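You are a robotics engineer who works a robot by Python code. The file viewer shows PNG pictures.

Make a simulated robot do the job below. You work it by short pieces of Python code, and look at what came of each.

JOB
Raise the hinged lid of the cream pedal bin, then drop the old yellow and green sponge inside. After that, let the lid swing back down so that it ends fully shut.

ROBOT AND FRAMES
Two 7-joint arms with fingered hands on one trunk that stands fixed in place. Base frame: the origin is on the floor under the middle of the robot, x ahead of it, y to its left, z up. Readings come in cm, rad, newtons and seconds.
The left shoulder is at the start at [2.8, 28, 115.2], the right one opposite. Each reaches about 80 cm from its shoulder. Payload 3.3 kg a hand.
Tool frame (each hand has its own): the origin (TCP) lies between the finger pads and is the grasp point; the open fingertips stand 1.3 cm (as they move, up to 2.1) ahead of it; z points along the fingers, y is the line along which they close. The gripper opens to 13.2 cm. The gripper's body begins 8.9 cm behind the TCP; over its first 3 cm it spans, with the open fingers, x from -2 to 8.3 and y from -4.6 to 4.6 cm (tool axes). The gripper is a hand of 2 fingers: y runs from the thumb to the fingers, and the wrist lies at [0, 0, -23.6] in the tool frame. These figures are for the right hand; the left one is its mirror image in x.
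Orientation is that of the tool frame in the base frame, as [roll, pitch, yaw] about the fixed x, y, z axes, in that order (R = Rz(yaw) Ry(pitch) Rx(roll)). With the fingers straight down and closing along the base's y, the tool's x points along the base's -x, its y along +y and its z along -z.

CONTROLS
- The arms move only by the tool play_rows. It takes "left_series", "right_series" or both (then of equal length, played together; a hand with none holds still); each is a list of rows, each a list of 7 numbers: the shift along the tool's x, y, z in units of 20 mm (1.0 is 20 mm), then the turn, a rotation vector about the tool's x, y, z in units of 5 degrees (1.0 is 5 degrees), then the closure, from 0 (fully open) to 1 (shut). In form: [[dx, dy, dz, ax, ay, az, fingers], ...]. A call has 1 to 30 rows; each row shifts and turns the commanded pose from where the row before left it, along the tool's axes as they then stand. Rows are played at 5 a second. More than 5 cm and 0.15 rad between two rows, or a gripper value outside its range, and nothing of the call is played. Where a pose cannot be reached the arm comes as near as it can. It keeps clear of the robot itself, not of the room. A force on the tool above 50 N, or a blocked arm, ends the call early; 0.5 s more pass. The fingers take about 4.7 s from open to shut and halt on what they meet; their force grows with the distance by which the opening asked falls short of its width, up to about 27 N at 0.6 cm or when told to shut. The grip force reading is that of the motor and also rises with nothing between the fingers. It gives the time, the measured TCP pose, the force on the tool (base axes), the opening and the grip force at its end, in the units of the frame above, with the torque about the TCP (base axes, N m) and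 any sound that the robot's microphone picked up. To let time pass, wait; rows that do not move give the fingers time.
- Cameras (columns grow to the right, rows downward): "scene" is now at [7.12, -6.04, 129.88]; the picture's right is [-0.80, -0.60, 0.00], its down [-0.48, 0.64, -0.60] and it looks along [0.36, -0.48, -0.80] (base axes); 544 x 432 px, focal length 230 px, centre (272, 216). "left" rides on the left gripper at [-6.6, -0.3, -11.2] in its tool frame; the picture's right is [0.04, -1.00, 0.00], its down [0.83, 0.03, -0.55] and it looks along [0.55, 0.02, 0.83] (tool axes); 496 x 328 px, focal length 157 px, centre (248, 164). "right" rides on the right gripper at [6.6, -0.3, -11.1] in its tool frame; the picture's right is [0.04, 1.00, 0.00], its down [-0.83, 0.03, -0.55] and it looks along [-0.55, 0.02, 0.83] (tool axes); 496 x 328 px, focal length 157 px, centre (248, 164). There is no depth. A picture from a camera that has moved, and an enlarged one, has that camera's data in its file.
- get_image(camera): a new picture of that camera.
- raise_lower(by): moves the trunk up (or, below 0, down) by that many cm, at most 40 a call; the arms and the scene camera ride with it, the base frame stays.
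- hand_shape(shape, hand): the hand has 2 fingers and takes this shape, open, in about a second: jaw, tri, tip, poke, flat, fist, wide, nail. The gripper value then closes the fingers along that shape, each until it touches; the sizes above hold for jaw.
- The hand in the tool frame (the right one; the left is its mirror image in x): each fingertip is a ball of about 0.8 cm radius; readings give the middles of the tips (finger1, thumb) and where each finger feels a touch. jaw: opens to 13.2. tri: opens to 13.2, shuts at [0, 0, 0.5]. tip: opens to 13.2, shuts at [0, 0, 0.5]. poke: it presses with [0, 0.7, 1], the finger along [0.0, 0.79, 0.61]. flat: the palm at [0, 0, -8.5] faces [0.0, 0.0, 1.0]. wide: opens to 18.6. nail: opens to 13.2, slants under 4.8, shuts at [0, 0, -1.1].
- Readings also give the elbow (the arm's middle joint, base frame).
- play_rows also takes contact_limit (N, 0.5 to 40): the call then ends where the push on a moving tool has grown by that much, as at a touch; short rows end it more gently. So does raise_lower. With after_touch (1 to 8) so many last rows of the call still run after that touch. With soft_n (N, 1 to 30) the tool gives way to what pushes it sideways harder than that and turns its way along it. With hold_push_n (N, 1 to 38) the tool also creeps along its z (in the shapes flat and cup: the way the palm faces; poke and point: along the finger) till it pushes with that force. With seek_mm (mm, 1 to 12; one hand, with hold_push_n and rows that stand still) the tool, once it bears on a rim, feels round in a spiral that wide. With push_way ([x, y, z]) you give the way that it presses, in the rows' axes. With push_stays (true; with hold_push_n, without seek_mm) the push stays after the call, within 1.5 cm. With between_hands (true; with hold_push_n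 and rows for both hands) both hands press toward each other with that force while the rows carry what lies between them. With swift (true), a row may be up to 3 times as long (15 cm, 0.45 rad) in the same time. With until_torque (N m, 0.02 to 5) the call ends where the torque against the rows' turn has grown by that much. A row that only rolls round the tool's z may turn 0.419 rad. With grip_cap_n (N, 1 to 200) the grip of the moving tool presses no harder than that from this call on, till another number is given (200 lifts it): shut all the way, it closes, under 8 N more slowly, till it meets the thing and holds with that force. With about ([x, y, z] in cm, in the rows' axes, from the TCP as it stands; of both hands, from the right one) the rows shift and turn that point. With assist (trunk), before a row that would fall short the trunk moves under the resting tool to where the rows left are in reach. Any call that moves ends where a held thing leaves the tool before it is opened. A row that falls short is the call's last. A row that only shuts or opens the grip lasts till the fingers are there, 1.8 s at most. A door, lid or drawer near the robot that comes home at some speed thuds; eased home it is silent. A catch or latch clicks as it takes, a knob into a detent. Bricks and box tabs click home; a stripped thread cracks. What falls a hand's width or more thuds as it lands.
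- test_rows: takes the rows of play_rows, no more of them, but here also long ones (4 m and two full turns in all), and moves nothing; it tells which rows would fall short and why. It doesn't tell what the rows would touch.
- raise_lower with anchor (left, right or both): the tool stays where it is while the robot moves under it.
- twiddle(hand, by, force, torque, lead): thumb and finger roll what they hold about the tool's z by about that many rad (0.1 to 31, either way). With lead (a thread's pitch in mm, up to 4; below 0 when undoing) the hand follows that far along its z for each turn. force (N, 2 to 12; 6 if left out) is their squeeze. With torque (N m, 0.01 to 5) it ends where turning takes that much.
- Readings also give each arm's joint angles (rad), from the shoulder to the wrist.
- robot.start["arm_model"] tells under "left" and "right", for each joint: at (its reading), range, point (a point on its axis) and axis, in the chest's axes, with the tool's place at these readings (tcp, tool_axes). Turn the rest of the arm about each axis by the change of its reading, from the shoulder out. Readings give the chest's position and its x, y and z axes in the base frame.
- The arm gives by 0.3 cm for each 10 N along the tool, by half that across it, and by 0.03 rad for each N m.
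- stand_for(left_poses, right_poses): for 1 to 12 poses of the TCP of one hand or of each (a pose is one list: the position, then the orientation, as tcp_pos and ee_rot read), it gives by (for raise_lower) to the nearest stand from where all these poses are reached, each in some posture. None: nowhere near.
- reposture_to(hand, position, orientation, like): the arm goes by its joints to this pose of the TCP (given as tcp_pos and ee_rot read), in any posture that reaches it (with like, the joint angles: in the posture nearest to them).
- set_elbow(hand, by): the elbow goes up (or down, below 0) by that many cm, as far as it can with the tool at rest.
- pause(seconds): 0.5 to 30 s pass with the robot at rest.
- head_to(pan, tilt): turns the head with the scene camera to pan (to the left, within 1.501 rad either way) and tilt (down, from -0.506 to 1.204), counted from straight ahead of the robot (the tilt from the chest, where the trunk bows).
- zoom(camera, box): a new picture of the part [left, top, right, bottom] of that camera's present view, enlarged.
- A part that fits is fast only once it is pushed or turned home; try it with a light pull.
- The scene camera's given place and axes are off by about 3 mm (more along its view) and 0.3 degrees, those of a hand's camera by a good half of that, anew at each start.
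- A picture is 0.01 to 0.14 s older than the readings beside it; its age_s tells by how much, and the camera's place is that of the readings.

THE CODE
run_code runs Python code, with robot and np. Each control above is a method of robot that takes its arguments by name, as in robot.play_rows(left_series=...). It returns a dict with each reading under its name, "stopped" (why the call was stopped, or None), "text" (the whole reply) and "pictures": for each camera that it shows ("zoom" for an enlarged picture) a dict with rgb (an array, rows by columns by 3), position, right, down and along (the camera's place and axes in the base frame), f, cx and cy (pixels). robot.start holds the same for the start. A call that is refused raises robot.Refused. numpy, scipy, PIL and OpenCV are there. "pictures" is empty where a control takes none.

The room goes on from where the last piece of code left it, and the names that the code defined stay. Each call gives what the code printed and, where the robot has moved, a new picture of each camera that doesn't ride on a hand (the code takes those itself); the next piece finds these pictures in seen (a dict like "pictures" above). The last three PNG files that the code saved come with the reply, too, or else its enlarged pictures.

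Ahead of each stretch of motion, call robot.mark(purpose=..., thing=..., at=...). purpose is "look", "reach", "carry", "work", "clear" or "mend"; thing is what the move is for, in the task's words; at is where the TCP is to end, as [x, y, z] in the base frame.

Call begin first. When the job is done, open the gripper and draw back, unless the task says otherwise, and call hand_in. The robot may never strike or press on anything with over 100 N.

Request:
begin()

```text
The code runs in /workdir/runs/start0.
time: 0.0
left_tcp_pos: [45.43, 27.98, 110.38]
left_ee_rot: [3.139, 0.001, 3.142]
left_wrist_force: [0.5, -1.2, -0.1]
left_moment: [0.0, -0.03, -0.01]
left_gripper_width: 13.19
left_gripper_force: 0.0
left_shape: jaw
left_fingertips: [[-0.02, 7.39, 0.53], [-0.07, -7.42, 0.43]]
left_joint angles: [2.485, 0.141, -2.52, 1.091, -1.452, 1.087, -2.573]
left_elbow: [23.26, 30.89, 136.05]
right_tcp_pos: [31.84, -47.91, 110.35]
right_ee_rot: [3.139, -0.002, -3.141]
right_wrist_force: [-0.1, 0.3, -0.3]
right_moment: [0.0, 0.0, 0.01]
right_gripper_width: 13.21
right_gripper_force: 0.0
right_shape: jaw
right_fingertips: [[-0.01, 7.41, 0.48], [-0.03, -7.39, 0.5]]
right_joint angles: [-0.131, 2.534, 0.168, 1.625, -1.37, 0.932, 0.332]
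right_elbow: [9.56, -44.55, 138.45]
trunk travel left (down, up): [-43.3, 32.7]
chest position: [1.24, -0.15, 115.21]
chest axes: [[0.9991, 0.0, -0.0423], [0.0, 1.0, 0.001], [0.0423, -0.001, 0.9991]]
head pan, tilt: [-0.925, 0.929]
at 0 s; pictures: scene
```

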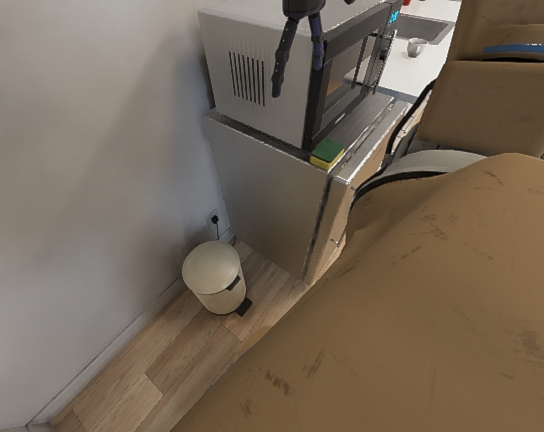

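```python
from PIL import Image
import json
print(robot.start.keys())
print(robot.start['arm_model'])
p=robot.start['pictures']['scene']
print({k:v for k,v in p.items() if k!='rgb'})
def save(p,name,s=1):
    im=Image.fromarray(np.asarray(p['rgb']).astype('uint8'))
    if s!=1: im=im.resize((int(im.width*s),int(im.height*s)),Image.LANCZOS)
    im.save(name)
z1=robot.zoom(camera='scene',box=[160,215,280,335])['pictures']['zoom']
z2=robot.zoom(camera='scene',box=[280,110,380,200])['pictures']['zoom']
print({k:v for k,v in z1.items() if k!='rgb'},z1['rgb'].shape)
save(z1,'z1.png',1.5);save(z2,'z2.png',1.5);save(p,'s.png',2)
```

```text
dict_keys(['stopped', 'text', 'time', 'left_tcp_pos', 'left_ee_rot', 'left_wrist_force', 'left_moment', 'left_gripper_width', 'left_gripper_force', 'left_shape', 'left_fingertips', 'left_joint angles', 'left_elbow', 'right_tcp_pos', 'right_ee_rot', 'right_wrist_force', 'right_moment', 'right_gripper_width', 'right_gripper_force', 'right_shape', 'right_fingertips', 'right_joint angles', 'right_elbow', 'trunk travel left (down, up)', 'chest position', 'chest axes', 'head pan, tilt', 'pictures', 'arm_model'])
{'left': {'at': [2.48587, 0.14137, -2.52008, 1.09048, -1.45176, 1.08751, -2.57296], 'range': [[-1.15192, 2.96706], [-0.40143, 2.56563], [-2.56563, 2.56563], [0.03491, 2.51327], [-1.46608, 1.46608], [-2.00713, 2.00713], [-3.00197, 3.00197]], 'point': [[1.6, 21.54, 0.06], [1.6, 28.14, 0.05], [6.85, 29.38, 6.93], [21.07, 30.63, 21.75], [39.39, 22.91, 23.97], [42.91, 28.19, 20.83], [43.15, 28.18, 15.34]], 'axis': [[0.0, -1.0, 0.001], [-0.7947, 0.0007, 0.607], [-0.6009, -0.1417, -0.7866], [0.3933, 0.8044, -0.4453], [-0.2113, -0.3923, -0.8952], [-0.8417, 0.5386, -0.0373], [-0.0437, 0.0008, 0.999]], 'slides': [False, False, False, False, False, False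, False], 'tcp': [43.94, 28.17, -2.78], 'tool_axes': [[-0.999, 0.0001, -0.0437], [0.0001, 1.0, -0.0008], [0.0437, -0.0008, -0.999]]}, 'right': {'at': [-0.1309, 2.53335, 0.16668, 1.6249, -1.36939, 0.9327, 0.33144], 'range': [[-1.15192, 2.96706], [-0.40143, 2.56563], [-2.56563, 2.56563], [0.03491, 2.51327], [-1.46608, 1.46608], [-2.00713, 2.00713], [-3.00197, 3.00197]], 'point': [[1.6, -21.3, 0.11], [1.6, -27.9, 0.11], [2.51, -32.89, 7.23], [7.44, -44.13, 23.75], [27.35, -42.42, 24.55], [29.39, -47.8, 20.43], [29.64, -47.81, 14.93]], 'axis': [[0.0, -1.0, 0.001], [-0.9919, 0.0002, 0.1271], [0.1043, -0.5705, 0.8146], [-0.093, 0.8099, 0.5791], [0.1577, -0.5623, 0.8117], [0.9446, 0.3254, 0.0419], [0.0447, -0.0011, -0.999]], 'slides': [False, False, False, False, False, False, False], 'tcp': [30.45, -47.83, -3.18], 'tool_axes': [[-0.999, 0.0, -0.0447], [0.0001, 1.0, -0.0011], [0.0447, -0.0011, -0.999]]}}
{'position': array([  7.12,  -6.04, 129.88]), 'right': array([-0.7991, -0.6012,  0.0021]), 'down': array([-0.4833,  0.6403, -0.5971]), 'along': array([ 0.3576, -0.4782, -0.8022]), 'f': 230.3, 'cx': 272.0, 'cy': 216.0, 'age_s': 0.123}
{'position': array([  7.12,  -6.04, 129.88]), 'right': array([-0.7991, -0.6012,  0.0021]), 'down': array([-0.4833,  0.6403, -0.5971]), 'along': array([ 0.3576, -0.4782, -0.8022]), 'f': 829.3, 'cx': 459.2, 'cy': 3.6, 'age_s': 0.123} (432, 544, 3)
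at 0 s; pictures: z1.png, z2.png, s.png
```

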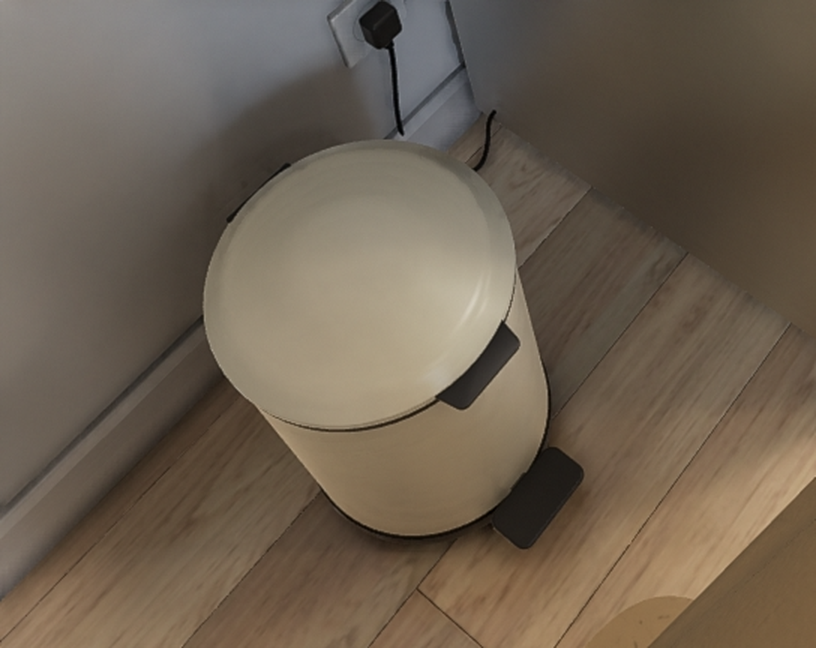

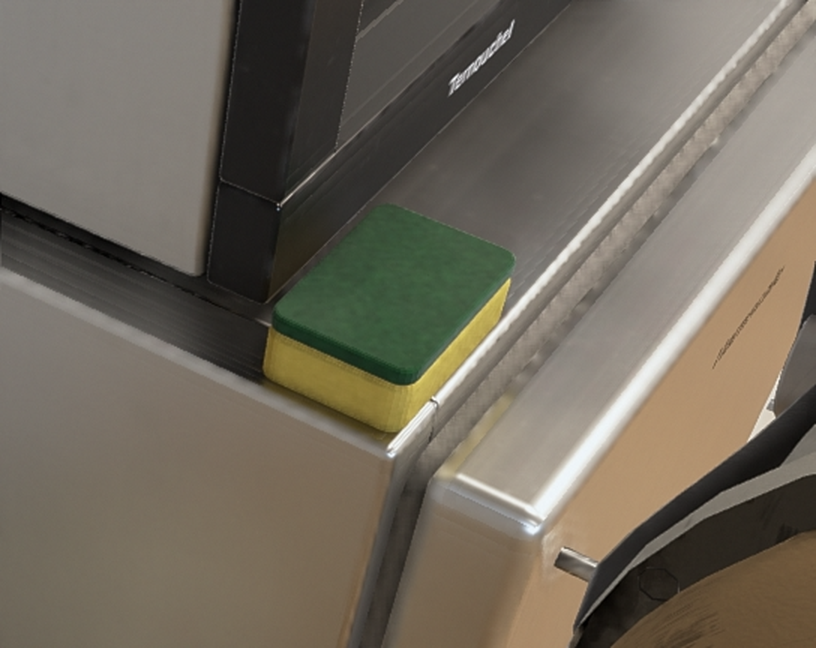

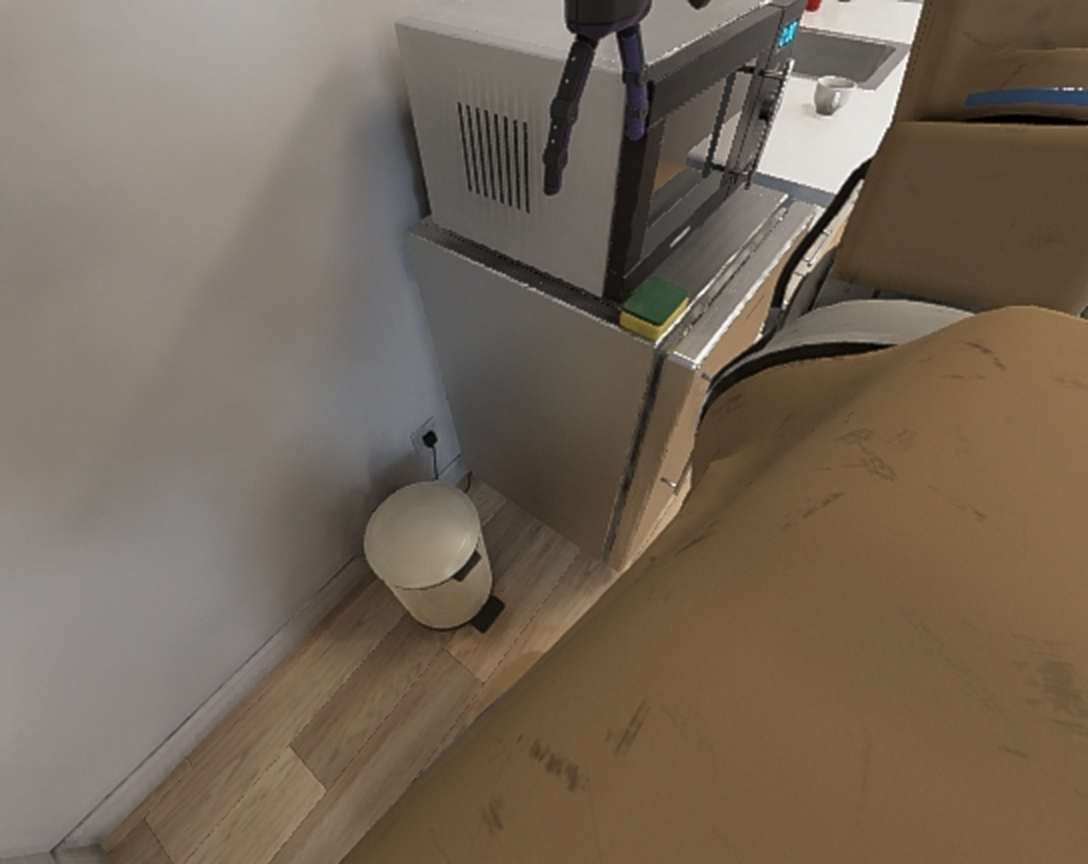

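```python
L0=robot.get_image(camera='left')['pictures']['left'];R0=robot.get_image(camera='right')['pictures']['right']
save(L0,'l.png',2);save(R0,'r.png',2)
for q in (L0,R0): print({k:v for k,v in q.items() if k!='rgb'})
```

```text
{'position': array([ 51.96,  27.6 , 121.53]), 'right': array([-4.120e-02, -9.992e-01, -9.000e-04]), 'down': array([-0.8327,  0.0338,  0.5528]), 'along': array([-0.5523,  0.0235, -0.8333]), 'f': 157.2, 'cx': 248.0, 'cy': 164.0, 'age_s': 0.12}
{'position': array([ 25.42, -48.33, 121.58]), 'right': array([-0.0408,  0.9992,  0.0029]), 'down': array([0.8337, 0.0325, 0.5513]), 'along': array([ 0.5507,  0.0249, -0.8343]), 'f': 157.2, 'cx': 248.0, 'cy': 164.0, 'age_s': 0.107}
at 0 s; pictures: l.png, r.png
```

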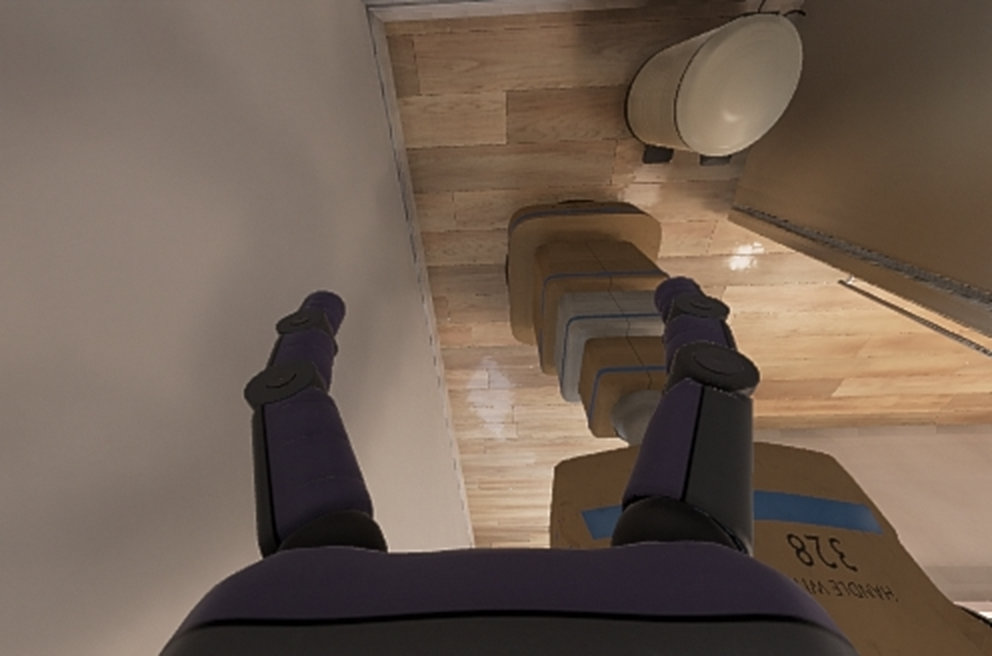

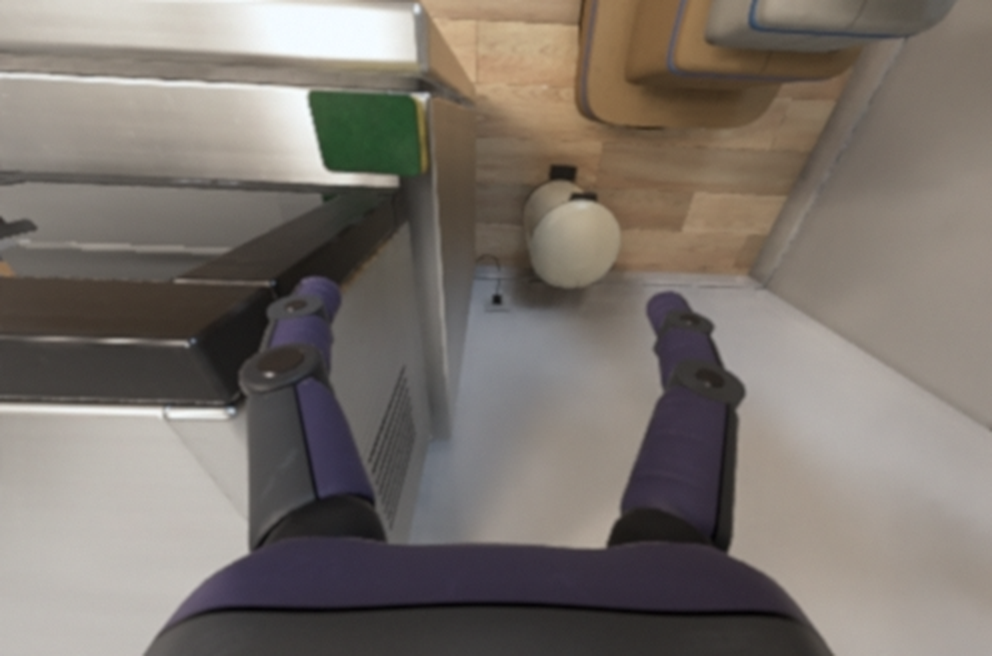

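```python
zl=robot.zoom(camera='left',box=[300,0,420,90])['pictures']['zoom']
zr=robot.zoom(camera='right',box=[245,75,325,155])['pictures']['zoom']
zs=robot.zoom(camera='right',box=[140,25,250,110])['pictures']['zoom']
for q,n in ((zl,'zl'),(zr,'zr'),(zs,'zs')):
    save(q,n+'.png',2); print({k:v for k,v in q.items() if k!='rgb'},q['rgb'].shape)
```

```text
{'position': array([ 51.96,  27.6 , 121.53]), 'right': array([-4.120e-02, -9.992e-01, -9.000e-04]), 'down': array([-0.8327,  0.0338,  0.5528]), 'along': array([-0.5523,  0.0235, -0.8333]), 'f': 572.8, 'cx': -160.2, 'cy': 597.7, 'age_s': 0.12} (328, 496, 3)
{'position': array([ 25.42, -48.33, 121.58]), 'right': array([-0.0408,  0.9992,  0.0029]), 'down': array([0.8337, 0.0325, 0.5513]), 'along': array([ 0.5507,  0.0249, -0.8343]), 'f': 644.4, 'cx': 96.3, 'cy': 364.9, 'age_s': 0.107} (328, 496, 3)
{'position': array([ 25.42, -48.33, 121.58]), 'right': array([-0.0408,  0.9992,  0.0029]), 'down': array([0.8337, 0.0325, 0.5513]), 'along': array([ 0.5507,  0.0249, -0.8343]), 'f': 606.5, 'cx': 452.5, 'cy': 536.4, 'age_s': 0.107} (328, 496, 3)
at 0 s; pictures: zl.png, zr.png, zs.png
```

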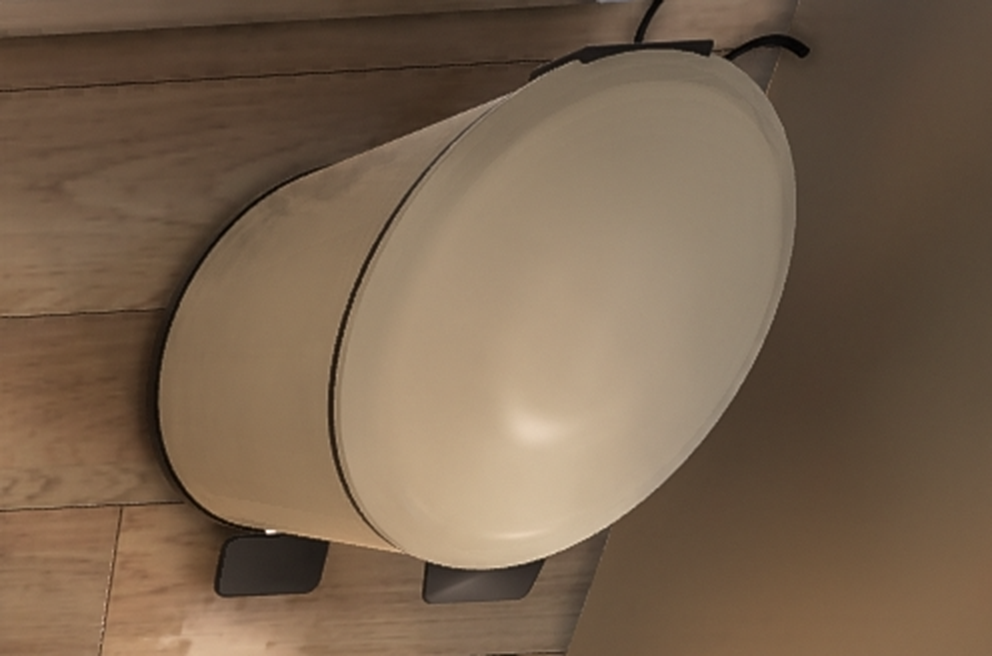

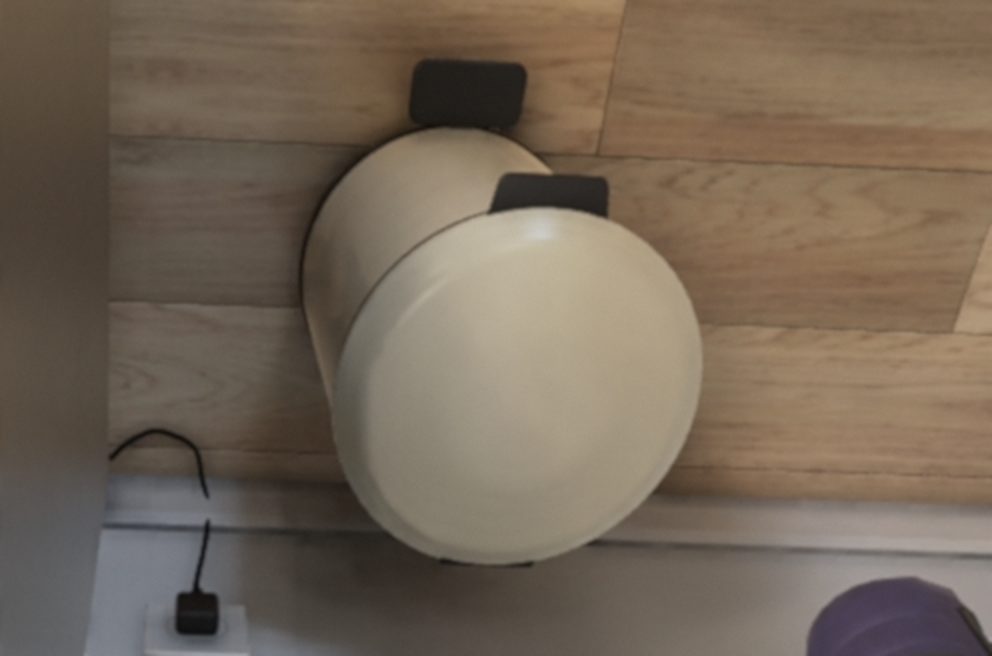

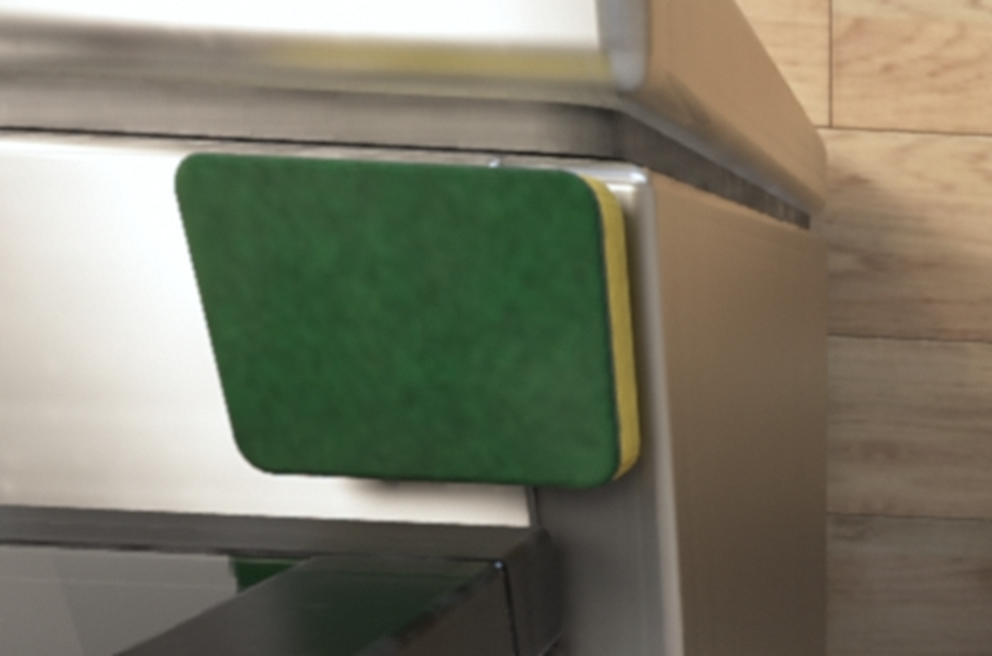

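```python
def ray(p,u,v,s=1):
    u=u/s;v=v/s
    d=p['along']+p['right']*(u-p['cx'])/p['f']+p['down']*(v-p['cy'])/p['f']
    return np.array(p['position'],float),d/np.linalg.norm(d)
def tri(*rs):
    A=np.zeros((3,3));b=np.zeros(3)
    for o,d in rs:
        M=np.eye(3)-np.outer(d,d);A+=M;b+=M@o
    x=np.linalg.solve(A,b)
    return x.round(2),[round(float(np.linalg.norm(np.cross(x-o,d))),2) for o,d in rs]
def onz(r,z):
    o,d=r;return (o+d*(z-o[2])/d[2]).round(2)
def proj(p,x,s=1):
    v=np.array(x)-p['position'];z=v@p['along']
    return np.array([p['cx']+p['f']*(v@p['right'])/z,p['cy']+p['f']*(v@p['down'])/z])*s
S0=p
print('tab front +y corner',tri(ray(z1,463,412,1.5),ray(zl,423,603,2),ray(zr,608,176,2)))
print('tab front -y corner',tri(ray(z1,522,343,1.5),ray(zl,528,598,2),ray(zr,502,172,2)))
print('tab root +y',tri(ray(z1,437,397,1.5),ray(zl,426,562,2),ray(zr,608,218,2)))
print('tab root -y',tri(ray(z1,503,321,1.5),ray(zl,543,561,2),ray(zr,489,212,2)))
print('pedal +y',tri(ray(z1,526,552,1.5),ray(zl,215,597,2),ray(zr,528,63,2)))
print('pedal -y',tri(ray(z1,587,471,1.5),ray(zl,318,592,2),ray(zr,415,58,2)))
print('hinge +y',tri(ray(z1,227,219,1.5),ray(zl,583,47,2),ray(zr,533,566,2)))
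print('hinge -y',tri(ray(z1,288,163,1.5),ray(zl,713,40,2),ray(zr,440,563,2)))
print('sponge')
for a,b in (((410,385),(592,170)),((522,255),(172,152)),((385,200),(243,472)),((266,312),(620,490))):
    print(tri(ray(z2,*a,1.5),ray(zs,*b,2)))
print('fridge top corner',tri(ray(z2,393,448,1.5),ray(zs,640,177,2)))
print('door corner',tri(ray(z2,530,520,1.5),ray(R0,416,6,2)))
print('mw front pt',tri(ray(z2,280,205,1.5),ray(zs,499,566,2)))
print('mw bottom',tri(ray(z2,270,303,1.5),ray(zs,545,530,2)))
print('mw top front',tri(ray(S0,648,68,2),ray(R0,193,342,2)))
print('mw top body',tri(ray(S0,619,72,2),ray(R0,232,410,2)))
print('plug',tri(ray(z1,380,22,1.5),ray(zr,197,612,2)))
print('floor fridge front',onz(ray(S0,608,563,2),0),onz(ray(R0,474,104,2),0),onz(ray(L0,731,210,2),0))
print('floor wall',onz(ray(zr,110,476,2),0),onz(ray(zr,990,505,2),0),onz(ray(L0,385,22,2),0),onz(ray(L0,470,540,2),0),onz(ray(R0,750,276,2),0))
print('base', onz(ray(R0,660,128,2),20),onz(ray(R0,580,80,2),20))
```

```text
tab front +y corner (array([ 40.1 , -21.51,  35.19]), [0.38, 0.57, 0.21])
tab front -y corner (array([ 40.11, -28.26,  35.42]), [0.41, 0.62, 0.23])
tab root +y (array([ 42.54, -21.03,  35.17]), [0.33, 0.53, 0.21])
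tab root -y (array([ 42.43, -28.63,  35.37]), [0.27, 0.41, 0.15])
pedal +y (array([ 37.07, -20.28,   3.88]), [0.46, 0.72, 0.27])
pedal -y (array([ 37.14, -29.54,   4.  ]), [0.39, 0.69, 0.31])
hinge +y (array([ 66.92, -21.35,  35.66]), [0.36, 0.59, 0.24])
hinge -y (array([ 66.94, -28.19,  35.61]), [0.43, 0.61, 0.19])
sponge
(array([ 23.88, -55.29,  87.7 ]), [0.08, 0.08])
(array([ 23.9 , -64.34,  88.29]), [0.0, 0.0])
(array([ 30.25, -64.52,  88.11]), [0.0, 0.0])
(array([ 30.33, -55.16,  88.14]), [0.05, 0.05])
fridge top corner (array([ 23.78, -54.73,  84.96]), [0.02, 0.02])
door corner (array([ 17.76, -55.26,  84.22]), [0.17, 0.17])
mw front pt (array([ 31.63, -57.55,  91.14]), [0.04, 0.04])
mw bottom (array([ 31.51, -57.63,  86.52]), [0.06, 0.06])
mw top front (array([ 31.16, -55.71, 115.14]), [0.7, 0.7])
mw top body (array([ 35.91, -58.24, 113.3 ]), [0.62, 0.62])
plug (array([ 74.86, -45.65,  29.69]), [0.15, 0.15])
floor fridge front [ 21.7  -56.78   0.  ] [ 21.41 -55.08   0.  ] [ 20.39 -58.29   0.  ]
floor wall [ 75.59 -54.2    0.  ] [75.17 35.12  0.  ] [76.13 58.04  0.  ] [-241.1    61.63    0.  ] [75.45 60.56 -0.  ]
base [25.34 -3.23 20.  ] [ 15.98 -27.01  20.  ]
at 0 s; pictures: none, as the robot has not moved
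```

```python
from scipy.spatial.transform import Rotation as Ro
def frame(z,y):
    z=np.array(z,float);z/=np.linalg.norm(z);y=np.array(y,float);y-=z*(y@z);y/=np.linalg.norm(y)
    return np.column_stack([np.cross(y,z),y,z])
def eul(R): return Ro.from_matrix(R).as_euler('xyz')
def pose(p,R): return [float(v) for v in list(p)+list(eul(R))]
def dirv(az,el):
    az,el=np.radians([az,el]);return np.array([np.cos(az)*np.cos(el),np.sin(az)*np.cos(el),np.sin(el)])
Rs=frame(dirv(0,-65),[0,1,0])
r=robot.stand_for(right_poses=[pose([27,-59.8,86.8],Rs)]);print(r)
r=robot.stand_for(right_poses=[pose([52,-26,36],Rs)]);print(r['text'])
for az in (-30,-60,-90):
  for el in (0,-20,-40):
    for s in (1,-1):
        R=frame(dirv(az,el),[0,0,s])
        r=robot.stand_for(left_poses=[pose([41,-23,34.5],R)]);print(az,el,s,r.get('by'))
```

```text
{'stopped': None, 'text': 'by: 0.0', 'by': 0.0, 'pictures': {}}
by: -30.0
-30 0 1 None
-30 0 -1 None
-30 -20 1 None
-30 -20 -1 None
-30 -40 1 None
-30 -40 -1 None
-60 0 1 None
-60 0 -1 None
-60 -20 1 -40.0
-60 -20 -1 -40.0
-60 -40 1 -40.0
-60 -40 -1 None
-90 0 1 None
-90 0 -1 None
-90 -20 1 -40.0
-90 -20 -1 -40.0
-90 -40 1 -40.0
-90 -40 -1 -40.0
at 0 s; pictures: scene
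```

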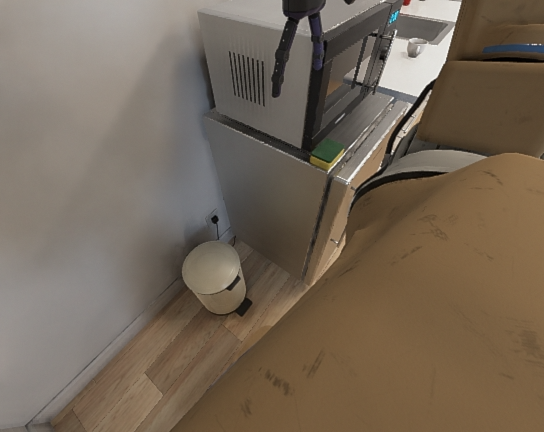

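```python
import time
AM=robot.start['arm_model']
def fk(hand,q,cp,cR,allp=False):
    m=AM[hand];T=np.eye(3);t=np.zeros(3);pts=[]
    for i in range(7):
        a=np.array(m['axis'][i]);a=a/np.linalg.norm(a);pt=np.array(m['point'][i])
        pts.append(cp+cR@(T@pt+t))
        Ri=Ro.from_rotvec(a*(q[i]-m['at'][i])).as_matrix()
        t=T@(pt-Ri@pt)+t;T=T@Ri
    P=cp+cR@(T@np.array(m['tcp'])+t);R=cR@T@np.array(m['tool_axes']).T
    return (P,R,np.array(pts)) if allp else (P,R)
st=robot.start
cp0=np.array(st['chest position']);cR0=np.array(st['chest axes']).T
for h in ('left','right'):
    P,R,pts=fk(h,st[h+'_joint angles'],cp0,cR0,True);print(P.round(2),eul(R).round(3),pts.round(1))
t0=time.time()
for z in (40,55,72,90):
    lo,hi=50,120
    for i in range(7):
        x=(lo+hi)/2
        d=np.array([x-10,0,z-72]);R=frame(d,[0,-1,0])
        b=robot.stand_for(left_poses=[pose([x,28,z],R)]).get('by')
        if b is None: hi=x
        else: lo=x;bb=b
    print(z,lo,bb,time.time()-t0)
```

```text
[ 45.01  28.02 110.56] [3.14  0.    3.141] [[  2.8  21.4 115.2]
 [  2.8  28.  115.2]
 [  8.4  29.2 121.9]
 [ 23.2  30.4 136.1]
 [ 41.6  22.7 137.5]
 [ 45.   28.  134.2]
 [ 45.   28.  128.7]]
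[ 31.55 -47.96 110.72] [-3.140e+00  3.000e-03 -3.141e+00] [[  2.8 -21.5 115.2]
 [  2.8 -28.1 115.2]
 [  4.1 -33.  122.3]
 [  9.7 -44.3 138.6]
 [ 29.6 -42.6 138.6]
 [ 31.5 -47.9 134.4]
 [ 31.5 -47.9 128.9]]
40 78.4375 -40.0 0.7261075973510742
55 84.453125 -40.0 1.4338111877441406
code6:23: UserWarning: Gimbal lock detected. Setting third angle to zero since it is not possible to uniquely determine all angles.
  b=robot.stand_for(left_poses=[pose([x,28,z],R)]).get('by')
72 86.640625 -40.0 2.1417617797851562
90 85.0 -40.0 2.854893922805786
at 0 s; pictures: scene
```

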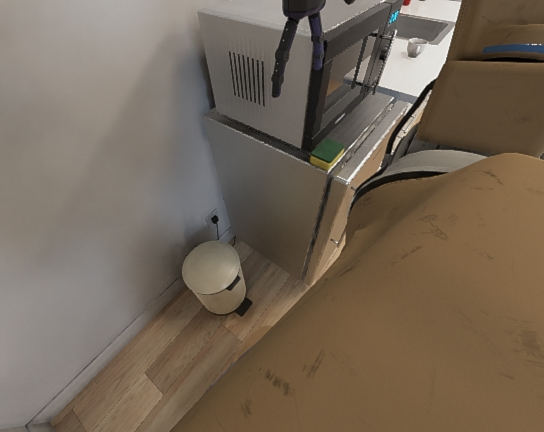

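```python
from scipy.optimize import least_squares
zf=robot.zoom(camera='scene',box=[235,0,375,110])['pictures']['zoom'];save(zf,'zf.png',2)
zt=robot.zoom(camera='scene',box=[195,255,275,320])['pictures']['zoom'];save(zt,'zt.png',2)
def ik(hand,P,R,cp,cR,q0,w=0.02):
    rg=np.array(AM[hand]['range']);q0=np.clip(q0,rg[:,0]+1e-3,rg[:,1]-1e-3)
    def f(q):
        p,r=fk(hand,q,cp,cR)
        return np.r_[p-P,20*Ro.from_matrix(r@R.T).as_rotvec(),w*(q-q0)]
    s=least_squares(f,q0,bounds=(rg[:,0],rg[:,1]),max_nfev=60)
    return s.x,np.linalg.norm(s.fun[:6]),np.min(np.r_[s.x-rg[:,0],rg[:,1]-s.x])
cpl=np.array([7,-0.15,72.5]);cRl=Ro.from_euler('y',0.2).as_matrix()
ql0=np.array(st['left_joint angles'])
rng=np.random.default_rng(0)
for az,el in ((-60,-20),(-50,-25)):
  for roll in (0,90,180,270):
    R=frame(dirv(az,el),np.cross(dirv(az,el),[0,0,1]))@Ro.from_euler('z',np.radians(roll)).as_matrix()
    print(az,el,roll,'camera side',(-R[:,0]).round(2))
    for q0 in (ql0,np.array([0,1.0,0,1,0,0,0])):
        q,e,m=ik('left',np.array([41,-23,34.]),R,cpl,cRl,q0)
        print('   ',q.round(2),round(e,2),round(m,2),fk('left',q,cpl,cRl,True)[2][3].round(0))
```

```text
-60 -20 0 camera side [-0.17  0.3  -0.94]
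    [ 0.68 -0.12 -1.44  1.25  0.16 -0.35 -1.06] 0.0 0.28 [22. 22. 47.]
    [ 0.54 -0.16 -1.22  1.25  0.06 -0.33 -1.29] 0.0 0.24 [19. 21. 46.]
-60 -20 90 camera side [ 0.87  0.5  -0.  ]
    [ 0.99 -0.15 -1.91  1.23  0.36 -0.45 -2.14] 0.0 0.26 [28. 21. 52.]
    [ 0.83 -0.12 -1.67  1.24  0.27 -0.39 -2.39] 0.0 0.28 [25. 22. 49.]
-60 -20 180 camera side [ 0.17 -0.3   0.94]
    [ 1.38 -0.39 -2.55  1.21  0.49 -0.69 -2.96] 0.0 0.01 [32. 15. 60.]
    [ 0.49 -0.18 -1.13  1.25  0.01 -0.33  1.77] 0.0 0.22 [18. 20. 46.]
-60 -20 270 camera side [-0.87 -0.5   0.  ]
    [ 1.38 -0.4  -2.08  1.82 -1.47 -1.62 -3.  ] 15.39 0.0 [32. 14. 61.]
    [ 0.39 -0.24 -0.97  1.25 -0.07 -0.33  0.03] 0.0 0.16 [15. 19. 45.]
-50 -25 0 camera side [-0.27  0.32 -0.91]
    [ 0.68 -0.21 -1.54  1.25  0.37 -0.6  -1.04] 0.0 0.2 [22. 19. 48.]
    [ 0.49 -0.25 -1.3   1.26  0.32 -0.52 -1.34] 0.0 0.16 [17. 18. 46.]
-50 -25 90 camera side [ 0.77  0.64 -0.  ]
    [ 1.14 -0.28 -2.12  1.26  0.35 -0.8  -1.8 ] 0.0 0.12 [30. 18. 55.]
    [ 0.84 -0.2  -1.75  1.25  0.4  -0.66 -2.35] 0.0 0.2 [25. 19. 50.]
-50 -25 180 camera side [ 0.27 -0.32  0.91]
    [ 1.35 -0.4  -2.35  1.27  0.24 -0.88 -2.93] 0.0 0.0 [31. 15. 60.]
    [ 0.43 -0.27 -1.2   1.26  0.29 -0.5   1.69] 0.0 0.13 [16. 18. 46.]
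-50 -25 270 camera side [-0.77 -0.64  0.  ]
    [ 1.37 -0.4  -2.    1.77 -1.47 -1.53 -3.  ] 13.9 0.0 [32. 14. 61.]
    [ 0.55 -0.23 -1.37  1.26  0.34 -0.54  0.32] 0.0 0.17 [19. 19. 46.]
at 0 s; pictures: zf.png, zt.png
```

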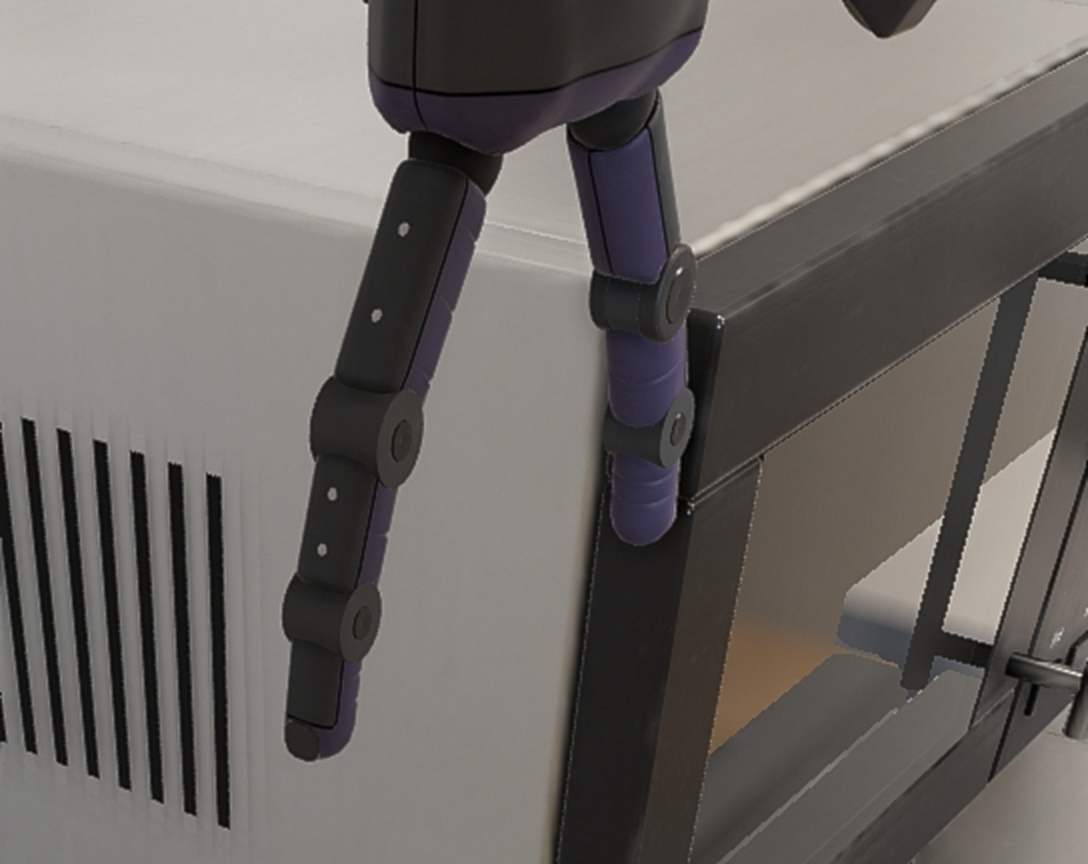

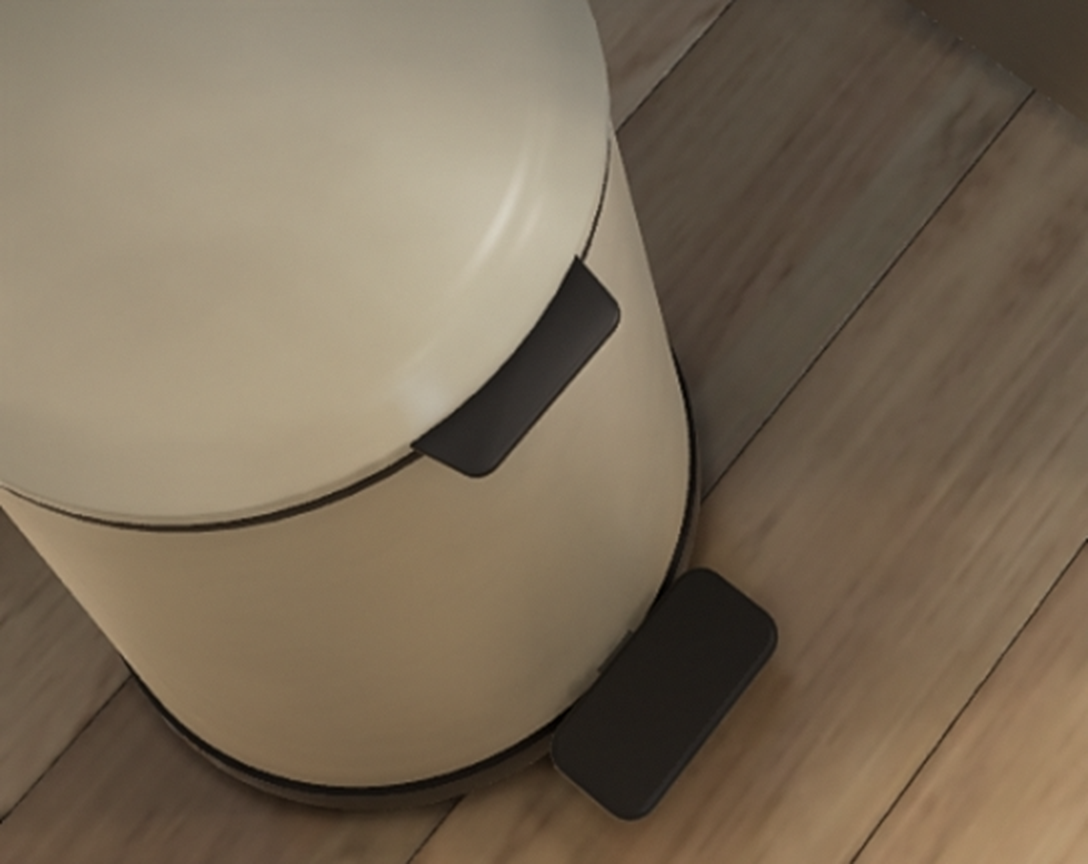

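```python
from scipy.spatial.transform import Slerp
from scipy.special import comb
state=dict(st)
def upd(r):
    for k,v in r.items():
        if k!='pictures': state[k]=v
    return r
def cur(h): return np.array(state[h+'_tcp_pos'],float),Ro.from_euler('xyz',state[h+'_ee_rot']).as_matrix()
def rows_from(P0,R0_,poses,g):
    rows=[];P,R=P0,R0_
    gs=np.broadcast_to(g,(len(poses),))
    for (p_,r_),gg in zip(poses,gs):
        d=R.T@(p_-P)/2;a=np.degrees(Ro.from_matrix(R.T@r_).as_rotvec())/5
        rows.append([float(v) for v in (*d,*a,gg)]);P,R=p_,r_
    return rows
def ease(n): 
    t=np.arange(1,n+1)/n;return 0.25*t+0.75*(0.5-0.5*np.cos(np.pi*t))
def bez(cps,s):
    cps=np.array(cps,float);k=len(cps)-1;t=np.linspace(0,1,400)
    C=sum(comb(k,i)*((1-t)**(k-i)*t**i)[:,None]*cps[i] for i in range(k+1))
    L=np.r_[0,np.cumsum(np.linalg.norm(np.diff(C,axis=0),axis=1))];L/=L[-1]
    return np.column_stack([np.interp(s,L,C[:,j]) for j in range(3)])
def path(P0,Ra,cps,Rb,n,r0=0,r1=1):
    s=ease(n);Ps=bez([P0]+list(cps),s)
    sl=Slerp([0,1],Ro.from_matrix([Ra,Rb]))
    return [(p_,sl(np.clip((u-r0)/(r1-r0),0,1)).as_matrix()) for p_,u in zip(Ps,s)]
def chk(rows):
    a=np.array(rows);print('max step cm',(np.linalg.norm(a[:,:3],axis=1)*2).max().round(2),'rad',np.radians(np.linalg.norm(a[:,3:6],axis=1)*5).max().round(3))
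P,R=cur('right')
G=np.array([26.8,-59.8,87.4])
ps=path(P,R,[[23,-47.9,106],[21,-60,100],G-9*Rs[:,2],G],Rs,16,0,0.75)
rowsA=rows_from(P,R,ps,0);chk(rowsA)
q=np.array(state['right_joint angles'])
for p_,r_ in ps:
    q,e,m=ik('right',p_,r_,cp0,cR0,q);pts=fk('right',q,cp0,cR0,True)[2]
    print(p_.round(1),'thumb',(p_+r_@[-1.1,-8.3,1.3]).round(1),q.round(2),round(e,2),pts[3].round(0),pts[4].round(0))
print(robot.test_rows(right_series=rowsA)['text'])
H=np.array([66.5,-24.8,35.3])
for th,az,el in ((0,-60,-20),(20,-58,-16),(40,-55,-12),(62,-52,-8),(70,-52,-8)):
    t=np.radians(th);Rl=frame(dirv(az,el),[0,0,-1])
    tip=H+25.4*np.array([-np.cos(t),0,np.sin(t)])+1.2*np.array([-np.sin(t),0,-np.cos(t)])+[0,1.2,0]
    Pl=tip-Rl@[0,2.8,1.1]
    print(th,Pl.round(1),robot.stand_for(left_poses=[pose(Pl,Rl)])['text'])
```

```text
max step cm 2.75 rad 0.052
[ 31.2 -47.9 110. ] thumb [ 32.3 -56.2 108.7] [-0.11  2.5   0.18  1.67 -1.36  0.9   0.37] 0.0 [  9. -45. 138.] [ 29. -43. 138.]
[ 30.2 -48.1 109.5] thumb [ 31.4 -56.4 108.2] [-0.04  2.45  0.17  1.75 -1.36  0.85  0.4 ] 0.0 [  7. -46. 138.] [ 27. -43. 138.]
[ 28.9 -48.4 108.7] thumb [ 30.1 -56.7 107.4] [ 0.05  2.38  0.15  1.84 -1.37  0.79  0.44] 0.0 [  5. -48. 137.] [ 25. -44. 137.]
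[ 27.5 -49.2 107.6] thumb [ 28.7 -57.5 106.4] [ 0.17  2.31  0.09  1.93 -1.38  0.73  0.46] 0.0 [  3. -49. 135.] [ 23. -45. 136.]
[ 26.1 -50.3 106.3] thumb [ 27.3 -58.6 105.2] [ 0.31  2.23 -0.    2.01 -1.4   0.66  0.45] 0.0 [  1. -51. 133.] [ 20. -46. 135.]
[ 24.8 -51.8 104.8] thumb [ 26.1 -60.1 103.7] [ 0.49  2.18 -0.15  2.06 -1.4   0.58  0.41] 0.0 [ -2. -52. 131.] [ 18. -48. 134.]
[ 23.8 -53.6 103. ] thumb [ 25.2 -61.9 102. ] [ 0.67  2.15 -0.36  2.09 -1.37  0.51  0.35] 0.0 [ -4. -53. 129.] [ 16. -50. 132.]
[ 23.2 -55.4 101.1] thumb [ 24.6 -63.7 100.2] [ 0.82  2.16 -0.58  2.09 -1.3   0.44  0.28] 0.0 [ -6. -53. 128.] [ 14. -53. 130.]
[ 23.  -57.1  98.9] thumb [ 24.4 -65.4  98.1] [ 0.93  2.18 -0.78  2.08 -1.2   0.38  0.2 ] 0.0 [ -8. -53. 126.] [ 12. -55. 127.]
[ 23.2 -58.5  96.6] thumb [ 24.7 -66.8  95.9] [ 1.01  2.18 -0.95  2.07 -1.09  0.31  0.14] 0.0 [ -8. -53. 125.] [ 11. -56. 125.]
[ 23.8 -59.3  94.4] thumb [ 25.4 -67.6  93.6] [ 1.06  2.17 -1.1   2.05 -0.98  0.25  0.09] 0.0 [ -9. -54. 124.] [ 11. -58. 122.]
[ 24.6 -59.6  92.3] thumb [ 26.2 -67.9  91.6] [ 1.06  2.12 -1.17  2.02 -0.93  0.2   0.07] 0.0 [ -8. -54. 123.] [ 12. -58. 120.]
[ 25.4 -59.8  90.5] thumb [ 26.9 -68.1  89.8] [ 1.06  2.08 -1.22  2.   -0.89  0.17  0.06] 0.0 [ -7. -55. 122.] [ 12. -59. 118.]
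[ 26.  -59.8  89.1] thumb [ 27.6 -68.1  88.4] [ 1.06  2.05 -1.26  1.98 -0.86  0.13  0.06] 0.0 [ -6. -55. 122.] [ 13. -59. 117.]
[ 26.5 -59.8  88. ] thumb [ 28.  -68.1  87.3] [ 1.05  2.02 -1.29  1.97 -0.83  0.11  0.05] 0.0 [ -5. -55. 121.] [ 13. -59. 116.]
[ 26.8 -59.8  87.4] thumb [ 28.3 -68.1  86.7] [ 1.05  2.   -1.31  1.96 -0.81  0.1   0.05] 0.0 [ -5. -56. 121.] [ 14. -59. 115.]
every row is in reach
right fingertips at the last pose, as now bent (base frame): [[27.0, -52.5, 87.2], [27.0, -67.3, 87.2]]
0 [ 41.1 -23.5  37.1] by: -40.0
20 [ 42.1 -23.4  45.9] by: -40.0
40 [ 46.  -23.2  53.7] by: -40.0
62 [ 53.1 -23.   60.1] by: -40.0
70 [ 56.3 -23.   61.7] by: -40.0
at 0 s; pictures: scene
```

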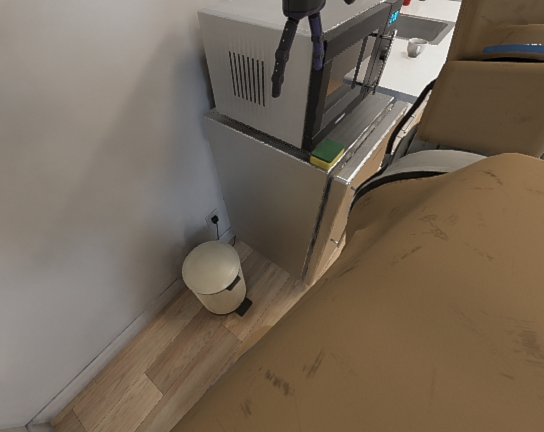

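```python
ps=path(P,R,[[22,-46.3,106.5],[21,-60,100],G-9*Rs[:,2],G],Rs,16,0,0.75)
rowsA=rows_from(P,R,ps,np.minimum(np.arange(1,17)*0.03,0.07));chk(rowsA)
robot.mark(purpose='reach',thing='old yellow and green sponge',at=G.tolist())
r=upd(robot.play_rows(right_series=rowsA));print(r['text'])
R1=robot.get_image(camera='right')['pictures']['right'];save(R1,'r.png',2)
z=robot.zoom(camera='scene',box=[280,100,390,190])['pictures']['zoom'];save(z,'z.png',1.5)
```

```text
max step cm 2.81 rad 0.052
time: 4.2
left_tcp_pos: [45.41, 27.98, 110.36]
left_ee_rot: [3.139, -0.001, 3.142]
left_wrist_force: [-0.5, -0.6, -0.1]
left_moment: [0.0, 0.03, -0.02]
left_gripper_width: 13.19
left_gripper_force: 0.1
left_shape: jaw
left_fingertips: [[-0.02, 7.39, 0.53], [-0.07, -7.42, 0.43]]
left_joint angles: [2.482, 0.138, -2.529, 1.084, -1.45, 1.093, -2.578]
left_elbow: [23.55, 30.28, 135.94]
right_tcp_pos: [26.86, -59.83, 87.57]
right_ee_rot: [-3.14, 0.435, -3.141]
right_wrist_force: [0.0, 0.7, -0.3]
right_moment: [0.0, -0.01, -0.01]
right_gripper_width: 12.22
right_gripper_force: 0.1
right_shape: jaw
right_fingertips: [[-0.03, 6.95, 0.5], [0.03, -7.01, 0.47]]
right_joint angles: [1.007, 2.023, -1.276, 1.974, -0.796, 0.11, 0.065]
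right_elbow: [-5.33, -55.47, 121.77]
right joints allow a turn about the tool's z of: [2.967, -3.142]
trunk travel left (down, up): [-43.3, 32.7]
chest position: [1.06, -0.18, 115.13]
chest axes: [[0.9991, 0.0001, -0.0415], [0.0, 1.0, 0.0018], [0.0415, -0.0018, 0.9991]]
head pan, tilt: [-0.925, 0.929]
at 4 s; pictures: scene, r.png, z.png
```

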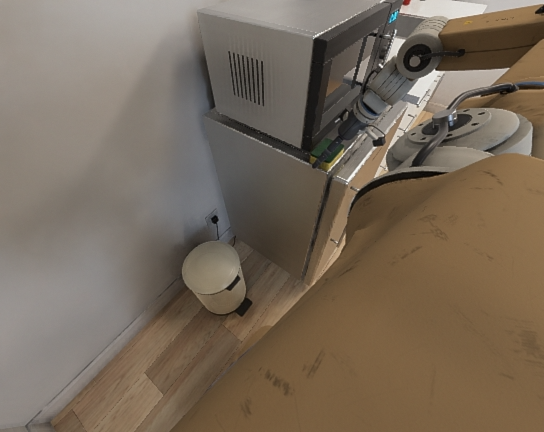

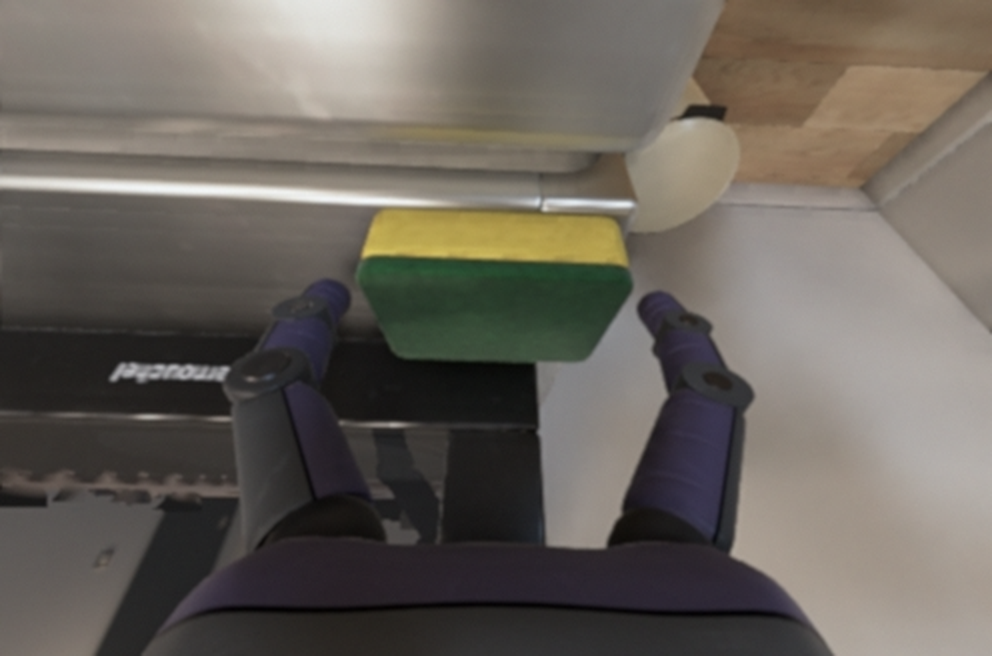

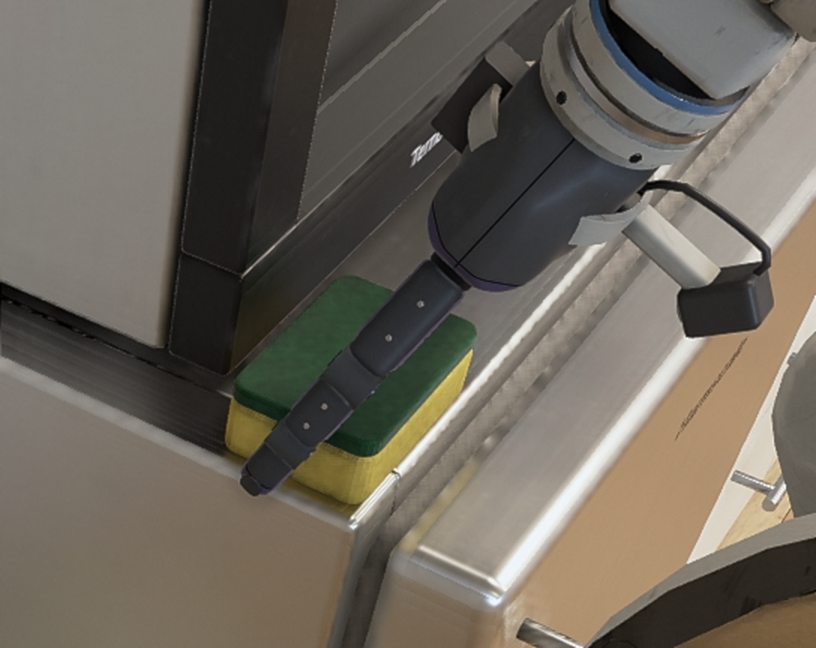

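```python
def brief(r,hs=('left','right')):
    for ln in r['text'].split('\n'):
        if any(ln.startswith(o) for o in ('left','right') if o not in hs): continue
        print(ln)
P,R=cur('right')
rows=rows_from(P,R,[(P+[0,0,-0.3],R),(P+[0,0,-0.6],R),(P+[0,0,-0.6],R),(P+[0,0,-0.6],R)],[0.12,0.18,1,1])
robot.mark(purpose='reach',thing='old yellow and green sponge',at=(P+[0,0,-0.6]).tolist())
r=upd(robot.play_rows(right_series=rows,grip_cap_n=7));brief(r,['right'])
R1=robot.get_image(camera='right')['pictures']['right'];save(R1,'r.png',2)
```

```text
time: 8.0
right_tcp_pos: [26.78, -59.87, 87.01]
right_ee_rot: [-3.14, 0.433, -3.141]
right_wrist_force: [-0.3, -0.7, 0.5]
right_mean force: [0.14, -0.07, 0.19]
right_moment: [0.0, 0.04, 0.01]
right_gripper_width: 6.68
right_gripper_force: 7.4
right_shape: jaw
right_fingertips: [[-0.07, 3.84, 0.56], [0.0, -4.49, 0.53]]
right_joint angles: [1.005, 2.016, -1.297, 1.969, -0.777, 0.101, 0.059]
right_elbow: [-4.99, -55.71, 121.55]
right joints allow a turn about the tool's z of: [2.967, -3.142]
trunk travel left (down, up): [-43.3, 32.7]
chest position: [1.06, -0.19, 115.13]
chest axes: [[0.9991, 0.0001, -0.0415], [0.0, 1.0, 0.0018], [0.0415, -0.0018, 0.9991]]
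head pan, tilt: [-0.925, 0.929]
at 8 s; pictures: scene, r.png
```

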